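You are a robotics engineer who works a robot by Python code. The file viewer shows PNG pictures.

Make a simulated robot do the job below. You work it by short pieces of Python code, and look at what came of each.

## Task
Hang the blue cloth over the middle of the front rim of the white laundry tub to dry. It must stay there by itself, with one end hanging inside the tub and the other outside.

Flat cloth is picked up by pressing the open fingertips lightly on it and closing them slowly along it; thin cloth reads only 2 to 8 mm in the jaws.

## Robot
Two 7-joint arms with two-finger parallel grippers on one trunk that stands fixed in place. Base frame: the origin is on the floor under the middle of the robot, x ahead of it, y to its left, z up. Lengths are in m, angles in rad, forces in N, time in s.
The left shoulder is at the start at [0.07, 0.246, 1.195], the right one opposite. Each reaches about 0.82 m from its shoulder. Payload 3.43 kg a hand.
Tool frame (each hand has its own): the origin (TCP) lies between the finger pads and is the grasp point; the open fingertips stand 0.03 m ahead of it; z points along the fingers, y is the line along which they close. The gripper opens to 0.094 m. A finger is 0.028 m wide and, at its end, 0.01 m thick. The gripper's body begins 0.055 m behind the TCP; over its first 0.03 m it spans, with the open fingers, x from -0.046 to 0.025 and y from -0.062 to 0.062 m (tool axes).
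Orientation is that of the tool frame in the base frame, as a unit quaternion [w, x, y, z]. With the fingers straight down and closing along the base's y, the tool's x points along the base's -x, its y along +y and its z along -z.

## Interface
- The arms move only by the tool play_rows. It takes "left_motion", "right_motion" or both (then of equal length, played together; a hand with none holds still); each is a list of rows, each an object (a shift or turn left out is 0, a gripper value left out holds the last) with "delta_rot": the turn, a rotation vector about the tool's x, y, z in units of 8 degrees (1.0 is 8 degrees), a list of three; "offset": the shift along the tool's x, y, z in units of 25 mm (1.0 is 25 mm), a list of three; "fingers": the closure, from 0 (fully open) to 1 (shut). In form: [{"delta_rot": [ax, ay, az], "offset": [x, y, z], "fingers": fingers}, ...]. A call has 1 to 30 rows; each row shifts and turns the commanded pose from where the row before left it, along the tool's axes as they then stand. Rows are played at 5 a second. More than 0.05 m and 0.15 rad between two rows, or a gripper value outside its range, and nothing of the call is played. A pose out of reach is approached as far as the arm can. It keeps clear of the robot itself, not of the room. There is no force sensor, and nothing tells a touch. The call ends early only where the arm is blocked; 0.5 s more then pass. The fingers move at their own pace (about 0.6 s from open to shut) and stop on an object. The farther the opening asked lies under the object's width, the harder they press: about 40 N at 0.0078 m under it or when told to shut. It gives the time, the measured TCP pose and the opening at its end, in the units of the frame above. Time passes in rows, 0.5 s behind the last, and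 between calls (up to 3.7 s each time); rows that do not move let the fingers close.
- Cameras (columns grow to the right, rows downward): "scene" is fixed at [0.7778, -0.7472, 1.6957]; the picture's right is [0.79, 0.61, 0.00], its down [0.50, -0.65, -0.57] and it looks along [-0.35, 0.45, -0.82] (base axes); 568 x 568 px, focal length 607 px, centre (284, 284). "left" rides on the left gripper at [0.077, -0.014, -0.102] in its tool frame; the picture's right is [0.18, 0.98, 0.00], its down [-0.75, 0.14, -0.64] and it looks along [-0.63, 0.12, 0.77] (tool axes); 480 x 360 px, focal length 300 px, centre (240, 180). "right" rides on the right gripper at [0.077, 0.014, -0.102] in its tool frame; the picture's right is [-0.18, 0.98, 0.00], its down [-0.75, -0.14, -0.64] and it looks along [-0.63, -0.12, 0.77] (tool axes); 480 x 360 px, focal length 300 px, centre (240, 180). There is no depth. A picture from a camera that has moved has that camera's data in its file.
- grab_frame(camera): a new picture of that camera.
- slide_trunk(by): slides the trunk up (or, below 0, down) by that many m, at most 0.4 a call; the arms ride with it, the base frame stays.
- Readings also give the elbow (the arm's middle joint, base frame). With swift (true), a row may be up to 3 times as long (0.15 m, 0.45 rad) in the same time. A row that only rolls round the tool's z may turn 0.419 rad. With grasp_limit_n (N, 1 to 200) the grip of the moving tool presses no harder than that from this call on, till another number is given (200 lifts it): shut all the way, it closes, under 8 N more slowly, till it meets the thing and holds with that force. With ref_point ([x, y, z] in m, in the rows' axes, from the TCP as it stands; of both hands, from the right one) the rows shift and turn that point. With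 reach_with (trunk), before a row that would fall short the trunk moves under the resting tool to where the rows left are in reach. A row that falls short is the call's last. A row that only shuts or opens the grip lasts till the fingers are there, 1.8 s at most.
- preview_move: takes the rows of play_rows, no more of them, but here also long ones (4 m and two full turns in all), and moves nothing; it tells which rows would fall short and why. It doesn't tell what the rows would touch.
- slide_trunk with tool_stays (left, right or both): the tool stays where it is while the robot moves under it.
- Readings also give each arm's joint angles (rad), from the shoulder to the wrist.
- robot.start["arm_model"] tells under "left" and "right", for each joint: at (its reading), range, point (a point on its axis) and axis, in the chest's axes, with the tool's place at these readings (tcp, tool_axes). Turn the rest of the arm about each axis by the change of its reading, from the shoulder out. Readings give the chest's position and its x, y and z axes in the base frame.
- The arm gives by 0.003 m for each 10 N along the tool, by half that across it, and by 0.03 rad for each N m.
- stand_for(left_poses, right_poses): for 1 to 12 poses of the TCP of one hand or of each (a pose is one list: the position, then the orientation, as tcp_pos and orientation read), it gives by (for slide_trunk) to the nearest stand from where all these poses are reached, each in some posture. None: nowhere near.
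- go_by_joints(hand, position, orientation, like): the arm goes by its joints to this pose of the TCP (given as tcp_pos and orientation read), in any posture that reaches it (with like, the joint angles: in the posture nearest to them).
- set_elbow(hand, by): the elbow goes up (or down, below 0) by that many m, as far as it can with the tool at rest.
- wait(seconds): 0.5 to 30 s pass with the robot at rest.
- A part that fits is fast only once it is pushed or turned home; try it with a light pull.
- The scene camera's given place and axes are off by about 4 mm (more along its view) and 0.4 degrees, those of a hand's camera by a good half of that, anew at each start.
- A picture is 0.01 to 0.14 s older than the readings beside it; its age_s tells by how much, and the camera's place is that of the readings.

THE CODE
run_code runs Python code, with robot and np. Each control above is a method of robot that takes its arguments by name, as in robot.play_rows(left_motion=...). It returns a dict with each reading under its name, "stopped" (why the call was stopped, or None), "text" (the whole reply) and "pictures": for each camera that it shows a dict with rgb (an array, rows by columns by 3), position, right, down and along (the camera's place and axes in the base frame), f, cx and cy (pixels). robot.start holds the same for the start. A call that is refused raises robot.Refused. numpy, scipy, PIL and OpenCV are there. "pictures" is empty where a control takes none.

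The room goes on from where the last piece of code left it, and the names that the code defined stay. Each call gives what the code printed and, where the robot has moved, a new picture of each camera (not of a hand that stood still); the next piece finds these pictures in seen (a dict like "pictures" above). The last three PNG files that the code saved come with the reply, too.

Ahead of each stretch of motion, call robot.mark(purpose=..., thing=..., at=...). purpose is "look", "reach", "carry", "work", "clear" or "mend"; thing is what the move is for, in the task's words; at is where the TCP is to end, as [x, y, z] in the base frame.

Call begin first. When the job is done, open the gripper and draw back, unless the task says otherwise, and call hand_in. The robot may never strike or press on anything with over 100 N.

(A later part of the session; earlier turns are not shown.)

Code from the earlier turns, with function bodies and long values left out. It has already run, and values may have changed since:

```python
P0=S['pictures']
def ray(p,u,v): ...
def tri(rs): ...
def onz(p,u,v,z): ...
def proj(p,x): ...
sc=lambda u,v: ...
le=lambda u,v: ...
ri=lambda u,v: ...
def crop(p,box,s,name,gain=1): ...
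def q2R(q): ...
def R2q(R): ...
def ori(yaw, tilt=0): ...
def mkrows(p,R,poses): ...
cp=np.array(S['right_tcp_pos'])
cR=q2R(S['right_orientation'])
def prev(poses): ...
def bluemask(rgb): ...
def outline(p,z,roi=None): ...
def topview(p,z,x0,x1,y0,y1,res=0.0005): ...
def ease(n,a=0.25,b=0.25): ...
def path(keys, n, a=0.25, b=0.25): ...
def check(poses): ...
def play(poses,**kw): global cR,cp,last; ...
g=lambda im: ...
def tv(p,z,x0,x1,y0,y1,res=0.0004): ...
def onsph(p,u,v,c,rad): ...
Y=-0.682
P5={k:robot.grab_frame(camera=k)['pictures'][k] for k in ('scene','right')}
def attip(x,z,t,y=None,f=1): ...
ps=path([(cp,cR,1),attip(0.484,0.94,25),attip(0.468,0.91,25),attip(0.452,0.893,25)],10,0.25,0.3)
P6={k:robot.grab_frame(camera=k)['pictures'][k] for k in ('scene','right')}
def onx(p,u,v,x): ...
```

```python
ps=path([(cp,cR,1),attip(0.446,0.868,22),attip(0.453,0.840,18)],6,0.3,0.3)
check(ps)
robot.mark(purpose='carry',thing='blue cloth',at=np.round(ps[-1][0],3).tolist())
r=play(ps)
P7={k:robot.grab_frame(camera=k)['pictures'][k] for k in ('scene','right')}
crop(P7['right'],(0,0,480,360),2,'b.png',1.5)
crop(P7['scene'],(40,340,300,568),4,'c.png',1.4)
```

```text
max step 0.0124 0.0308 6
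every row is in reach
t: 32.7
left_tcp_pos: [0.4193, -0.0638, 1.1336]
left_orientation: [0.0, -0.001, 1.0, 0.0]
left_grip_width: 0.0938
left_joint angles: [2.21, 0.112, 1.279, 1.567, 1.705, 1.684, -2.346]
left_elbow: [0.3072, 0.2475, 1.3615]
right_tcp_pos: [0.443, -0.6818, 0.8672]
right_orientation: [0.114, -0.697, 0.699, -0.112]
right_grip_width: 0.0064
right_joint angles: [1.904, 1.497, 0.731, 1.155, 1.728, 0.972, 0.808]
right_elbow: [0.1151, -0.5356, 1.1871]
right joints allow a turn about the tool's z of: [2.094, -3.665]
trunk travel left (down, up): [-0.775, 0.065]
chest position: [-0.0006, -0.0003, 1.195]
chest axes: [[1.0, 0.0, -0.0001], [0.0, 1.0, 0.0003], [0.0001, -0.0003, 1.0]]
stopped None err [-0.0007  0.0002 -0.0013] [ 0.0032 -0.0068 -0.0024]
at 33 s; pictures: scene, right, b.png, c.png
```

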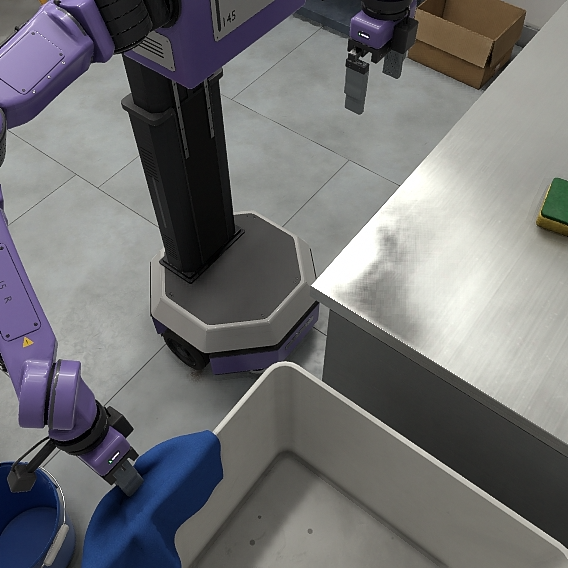

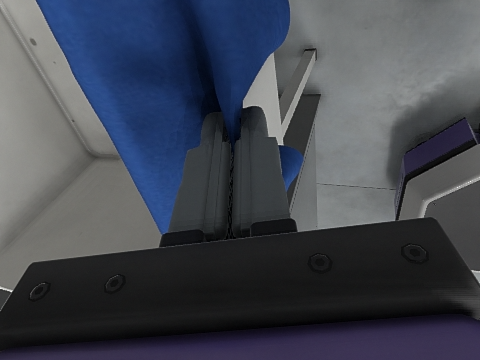

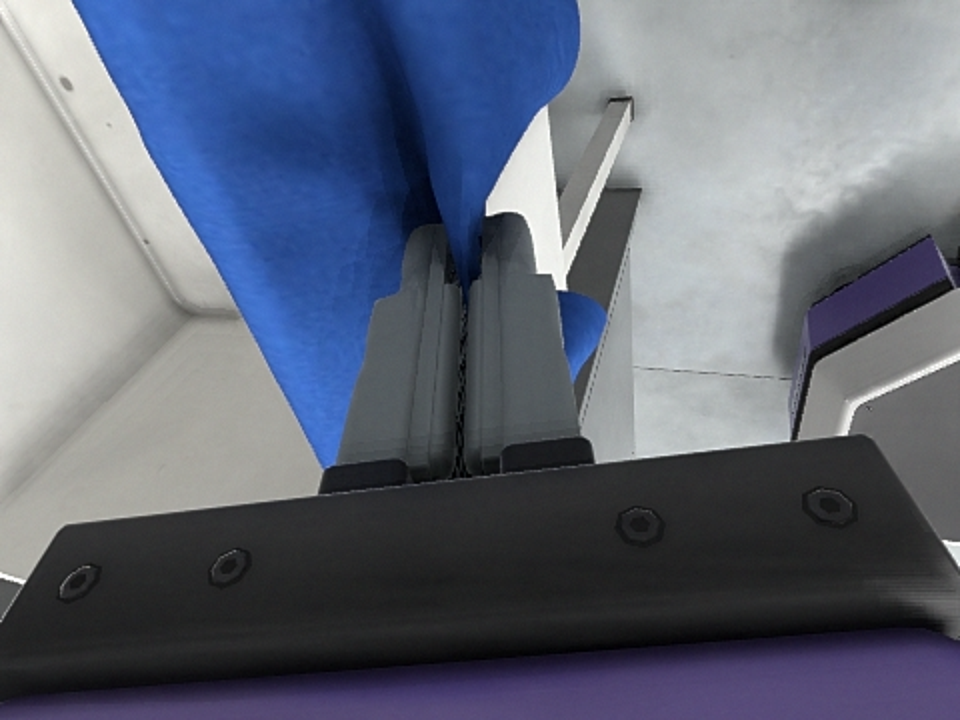

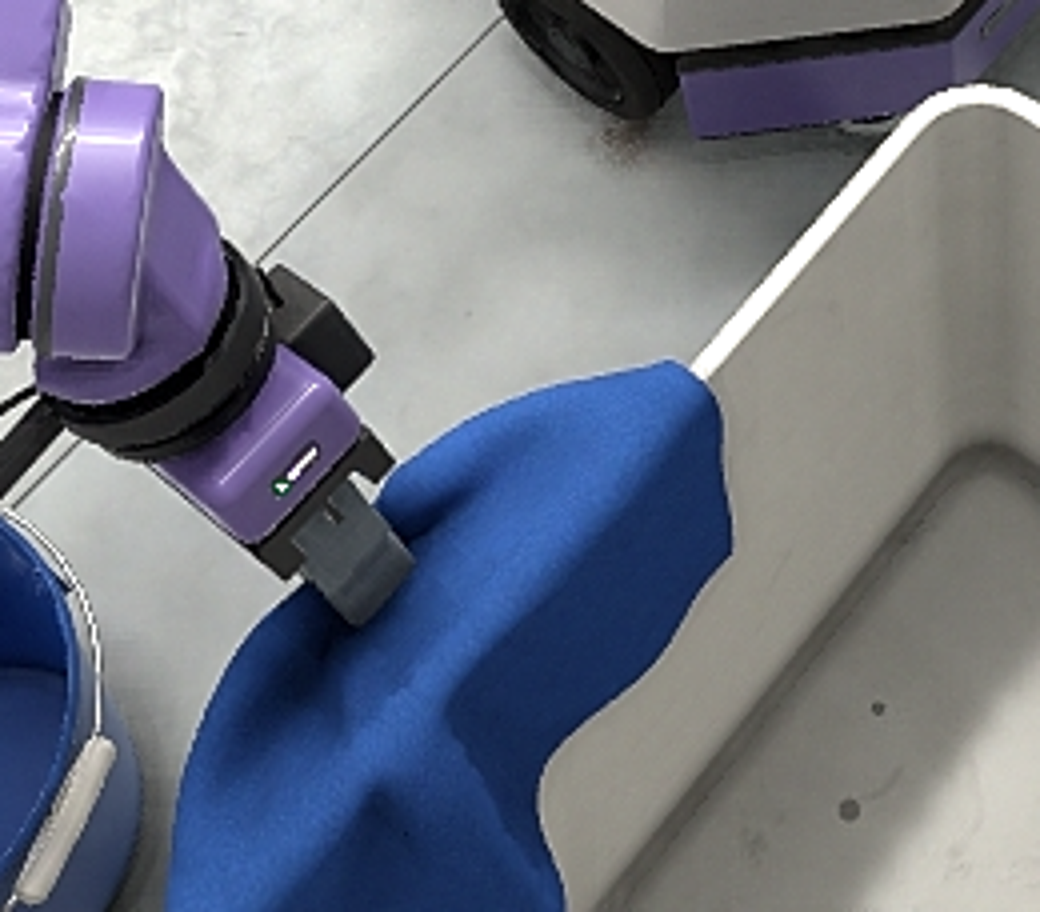

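```python
robot.mark(purpose='clear',thing='blue cloth',at=[0.33,-0.66,1.0])
ps=[attip(0.453-d,0.840,18,f=f) for d,f in [(0.002,0.85),(0.007,0.72),(0.013,0.6),(0.02,0.47),(0.028,0.35)]]
r=play(ps)
P8={k:robot.grab_frame(camera=k)['pictures'][k] for k in ('scene','right')}
crop(P8['right'],(0,0,480,360),2,'b.png',1.5)
crop(P8['scene'],(40,340,300,568),4,'c.png',1.4)
```

```text
t: 34.3
left_tcp_pos: [0.419, -0.0638, 1.1337]
left_orientation: [0.0, -0.001, 1.0, 0.0]
left_grip_width: 0.0938
left_joint angles: [2.21, 0.11, 1.279, 1.567, 1.705, 1.684, -2.346]
left_elbow: [0.3072, 0.2475, 1.3615]
right_tcp_pos: [0.4161, -0.6818, 0.8687]
right_orientation: [0.11, -0.698, 0.699, -0.113]
right_grip_width: 0.0608
right_joint angles: [1.958, 1.63, 0.768, 1.258, 1.555, 1.026, 0.836]
right_elbow: [0.082, -0.5344, 1.1775]
right joints allow a turn about the tool's z of: [2.094, -3.84]
trunk travel left (down, up): [-0.775, 0.065]
chest position: [-0.0009, -0.0002, 1.195]
chest axes: [[1.0, 0.0, 0.0001], [0.0, 1.0, 0.0003], [-0.0001, -0.0003, 1.0]]
stopped None err [0.0004 0.0002 0.0002] [-0.004  -0.0024 -0.0021]
at 35 s; pictures: scene, right, b.png, c.png
```

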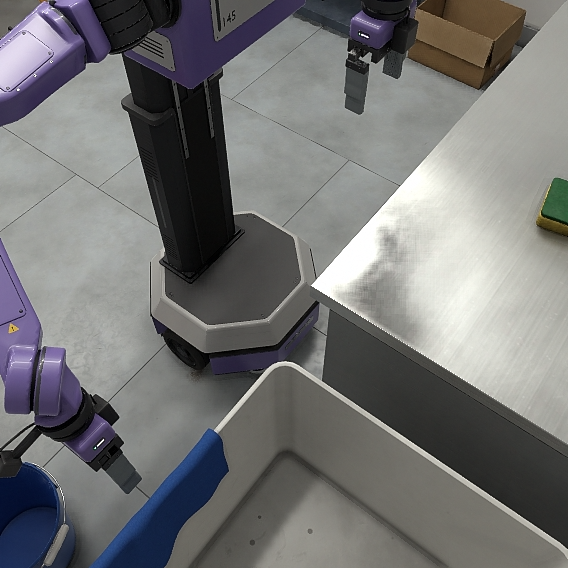

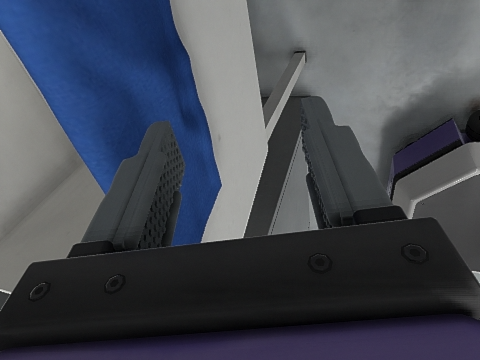

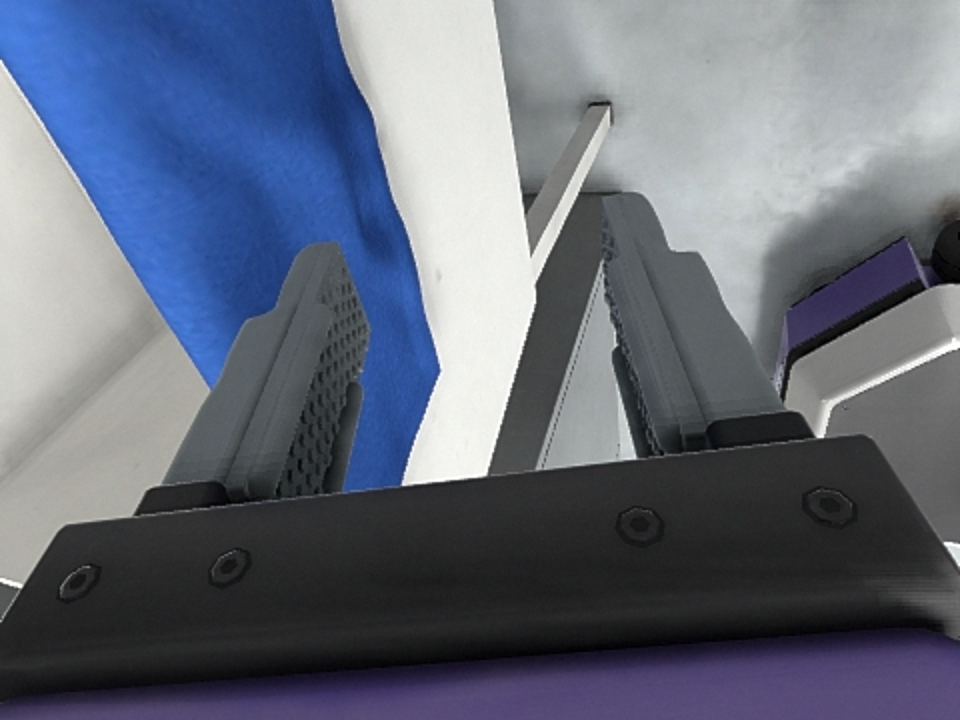

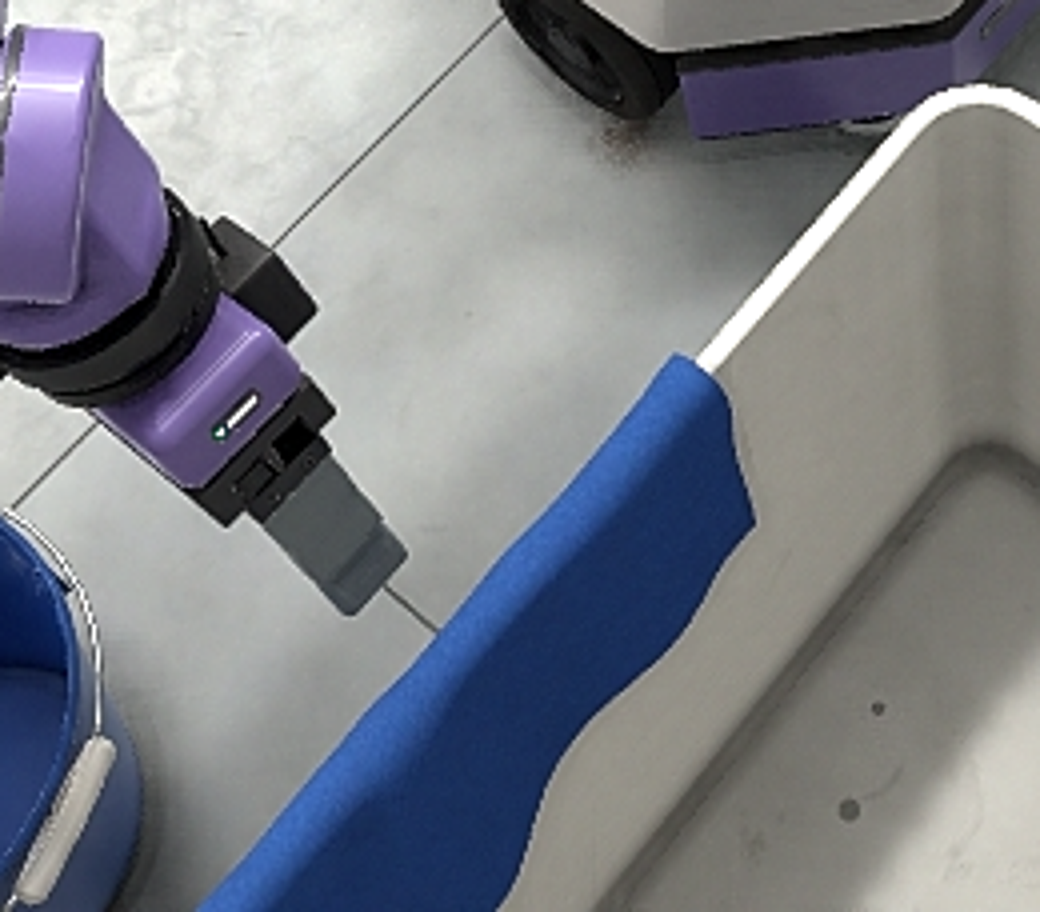

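```python
robot.mark(purpose='clear',thing='blue cloth',at=[0.33,-0.68,1.0])
ps=path([(cp,cR,0.35),((0.37,Y,0.91),ori(90,18),0.15),((0.33,-0.68,1.0),ori(90,18),0)],8,0.3,0.3)
check(ps)
r=play(ps)
P9={k:robot.grab_frame(camera=k)['pictures'][k] for k in ('scene','right')}
crop(P9['right'],(0,0,480,360),2,'b.png',1.5)
crop(P9['scene'],(40,340,300,568),4,'c.png',1.4)
print('outer lower edge',[onx(P8['right'],u/2,v/2,0.493) for u,v in [(440,372),(410,255),(375,130),(333,5)]])
print('inner lower edge',[onx(P8['scene'],40+u/4,340+v/4,0.522) for u,v in [(755,522),(680,635),(590,720),(520,870)]])
print('left edge on rim',onz(P8['scene'],40+697/4,340+365/4,0.865))
```

```text
max step 0.0289 0.0 8
every row is in reach
t: 37.7
left_tcp_pos: [0.4192, -0.0638, 1.1336]
left_orientation: [0.0, -0.001, 1.0, 0.0]
left_grip_width: 0.0938
left_joint angles: [2.208, 0.11, 1.279, 1.569, 1.703, 1.681, -2.344]
left_elbow: [0.3072, 0.2475, 1.3615]
right_tcp_pos: [0.3298, -0.68, 0.9994]
right_orientation: [-0.112, 0.698, -0.698, 0.112]
right_grip_width: 0.0939
right_joint angles: [1.854, 2.023, 1.375, 1.606, 1.101, 1.604, 0.674]
right_elbow: [-0.0247, -0.5178, 1.1619]
right joints allow a turn about the tool's z of: [2.793, -3.665]
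trunk travel left (down, up): [-0.775, 0.065]
chest position: [-0.0008, -0.0007, 1.1955]
chest axes: [[1.0, 0.0, -0.0001], [0.0, 1.0, 0.0003], [0.0001, -0.0003, 1.0]]
stopped None err [-0.0002  0.     -0.0006] [-0.    -0.004  0.   ]
outer lower edge [array([ 0.493 , -0.5711,  0.766 ]), array([ 0.493 , -0.6346,  0.7613]), array([ 0.493 , -0.6879,  0.7596]), array([ 0.493 , -0.7303,  0.7624])]
inner lower edge [array([ 0.522 , -0.5604,  0.7344]), array([ 0.522 , -0.6083,  0.7125]), array([ 0.522 , -0.656 ,  0.7355]), array([ 0.522 , -0.7081,  0.6724])]
left edge on rim [ 0.5037 -0.5559  0.865 ]
at 38 s; pictures: scene, right, b.png, c.png
```

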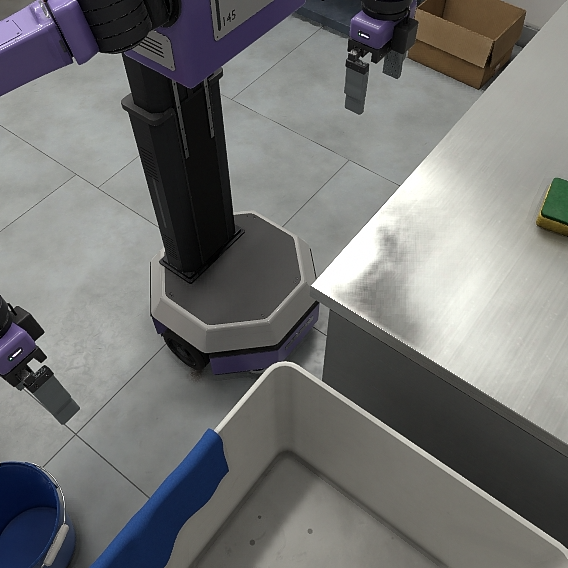

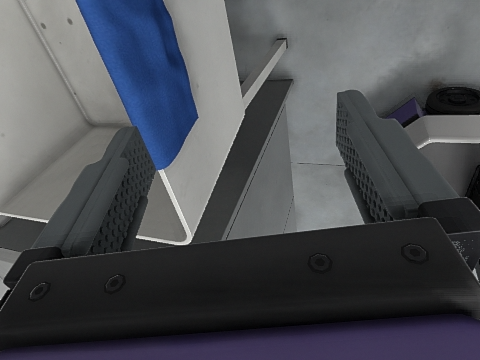

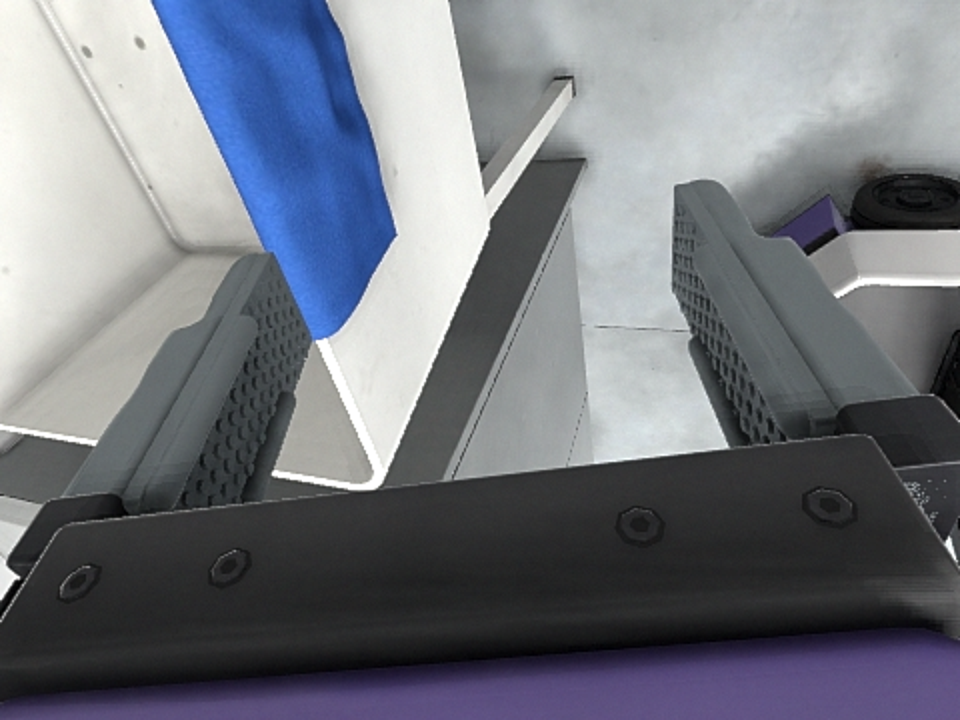

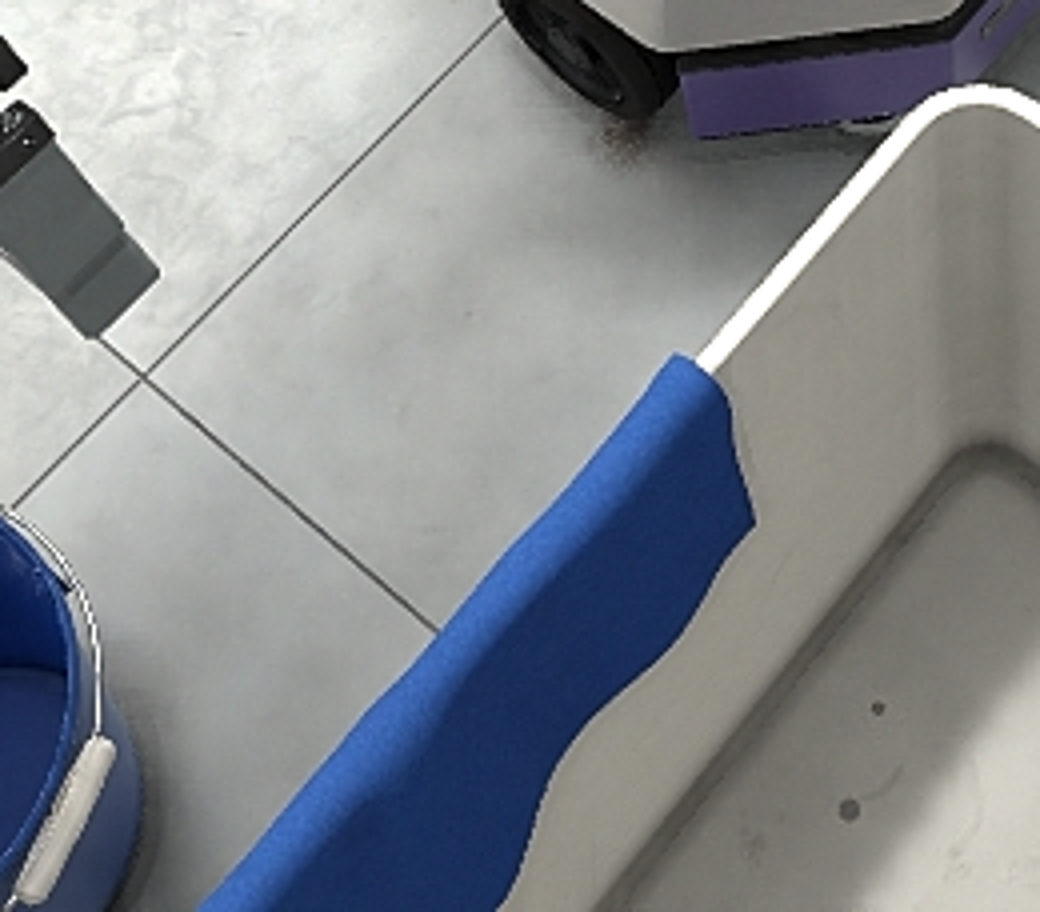

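```python
robot.wait(seconds=5)
PA={k:robot.grab_frame(camera=k)['pictures'][k] for k in ('scene','right')}
for nm,Pq in (('release',P8),('back',P9),('now',PA)):
    m=bluemask(Pq['scene']['rgb'])[420:568,85:260];print(nm,m.sum(),np.argwhere(m).mean(0))
for Pq in (P9,PA):
    m=bluemask(Pq['right']['rgb'])[:200,60:220];print(m.sum(),np.argwhere(m).mean(0))
print('outer corner',tri([ray(P8['right'],220,186),ray(P9['right'],198,117)]))
print('left edge',onz(P9['right'],160,169,0.865),'tub corner',onz(P9['right'],187,243,0.86))
```

```text
release 7248 [89.0566 83.1185]
back 7245 [89.0766 83.1242]
now 7245 [89.0766 83.1242]
11355 [70.2095 84.7115]
11359 [70.01   84.4295]
outer corner (array([ 0.4958, -0.5642,  0.7576]), [0.002, 0.002])
left edge [ 0.498  -0.5566  0.865 ] tub corner [ 0.515  -0.4047  0.86  ]
at 43 s; pictures: scene
```

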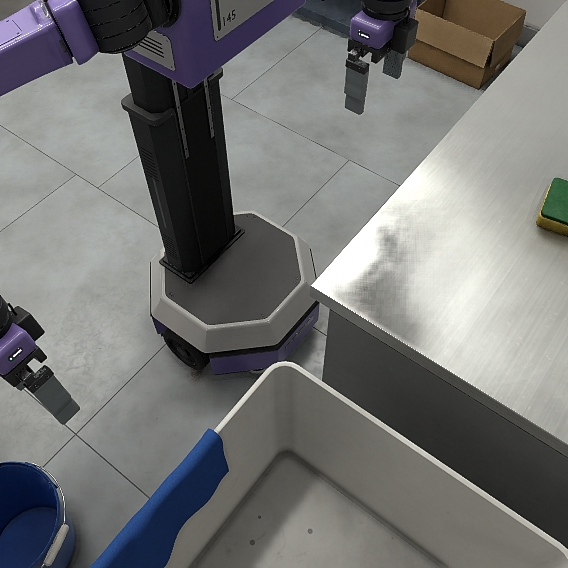

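Request:
hand_in()

```text
Handed in.
```

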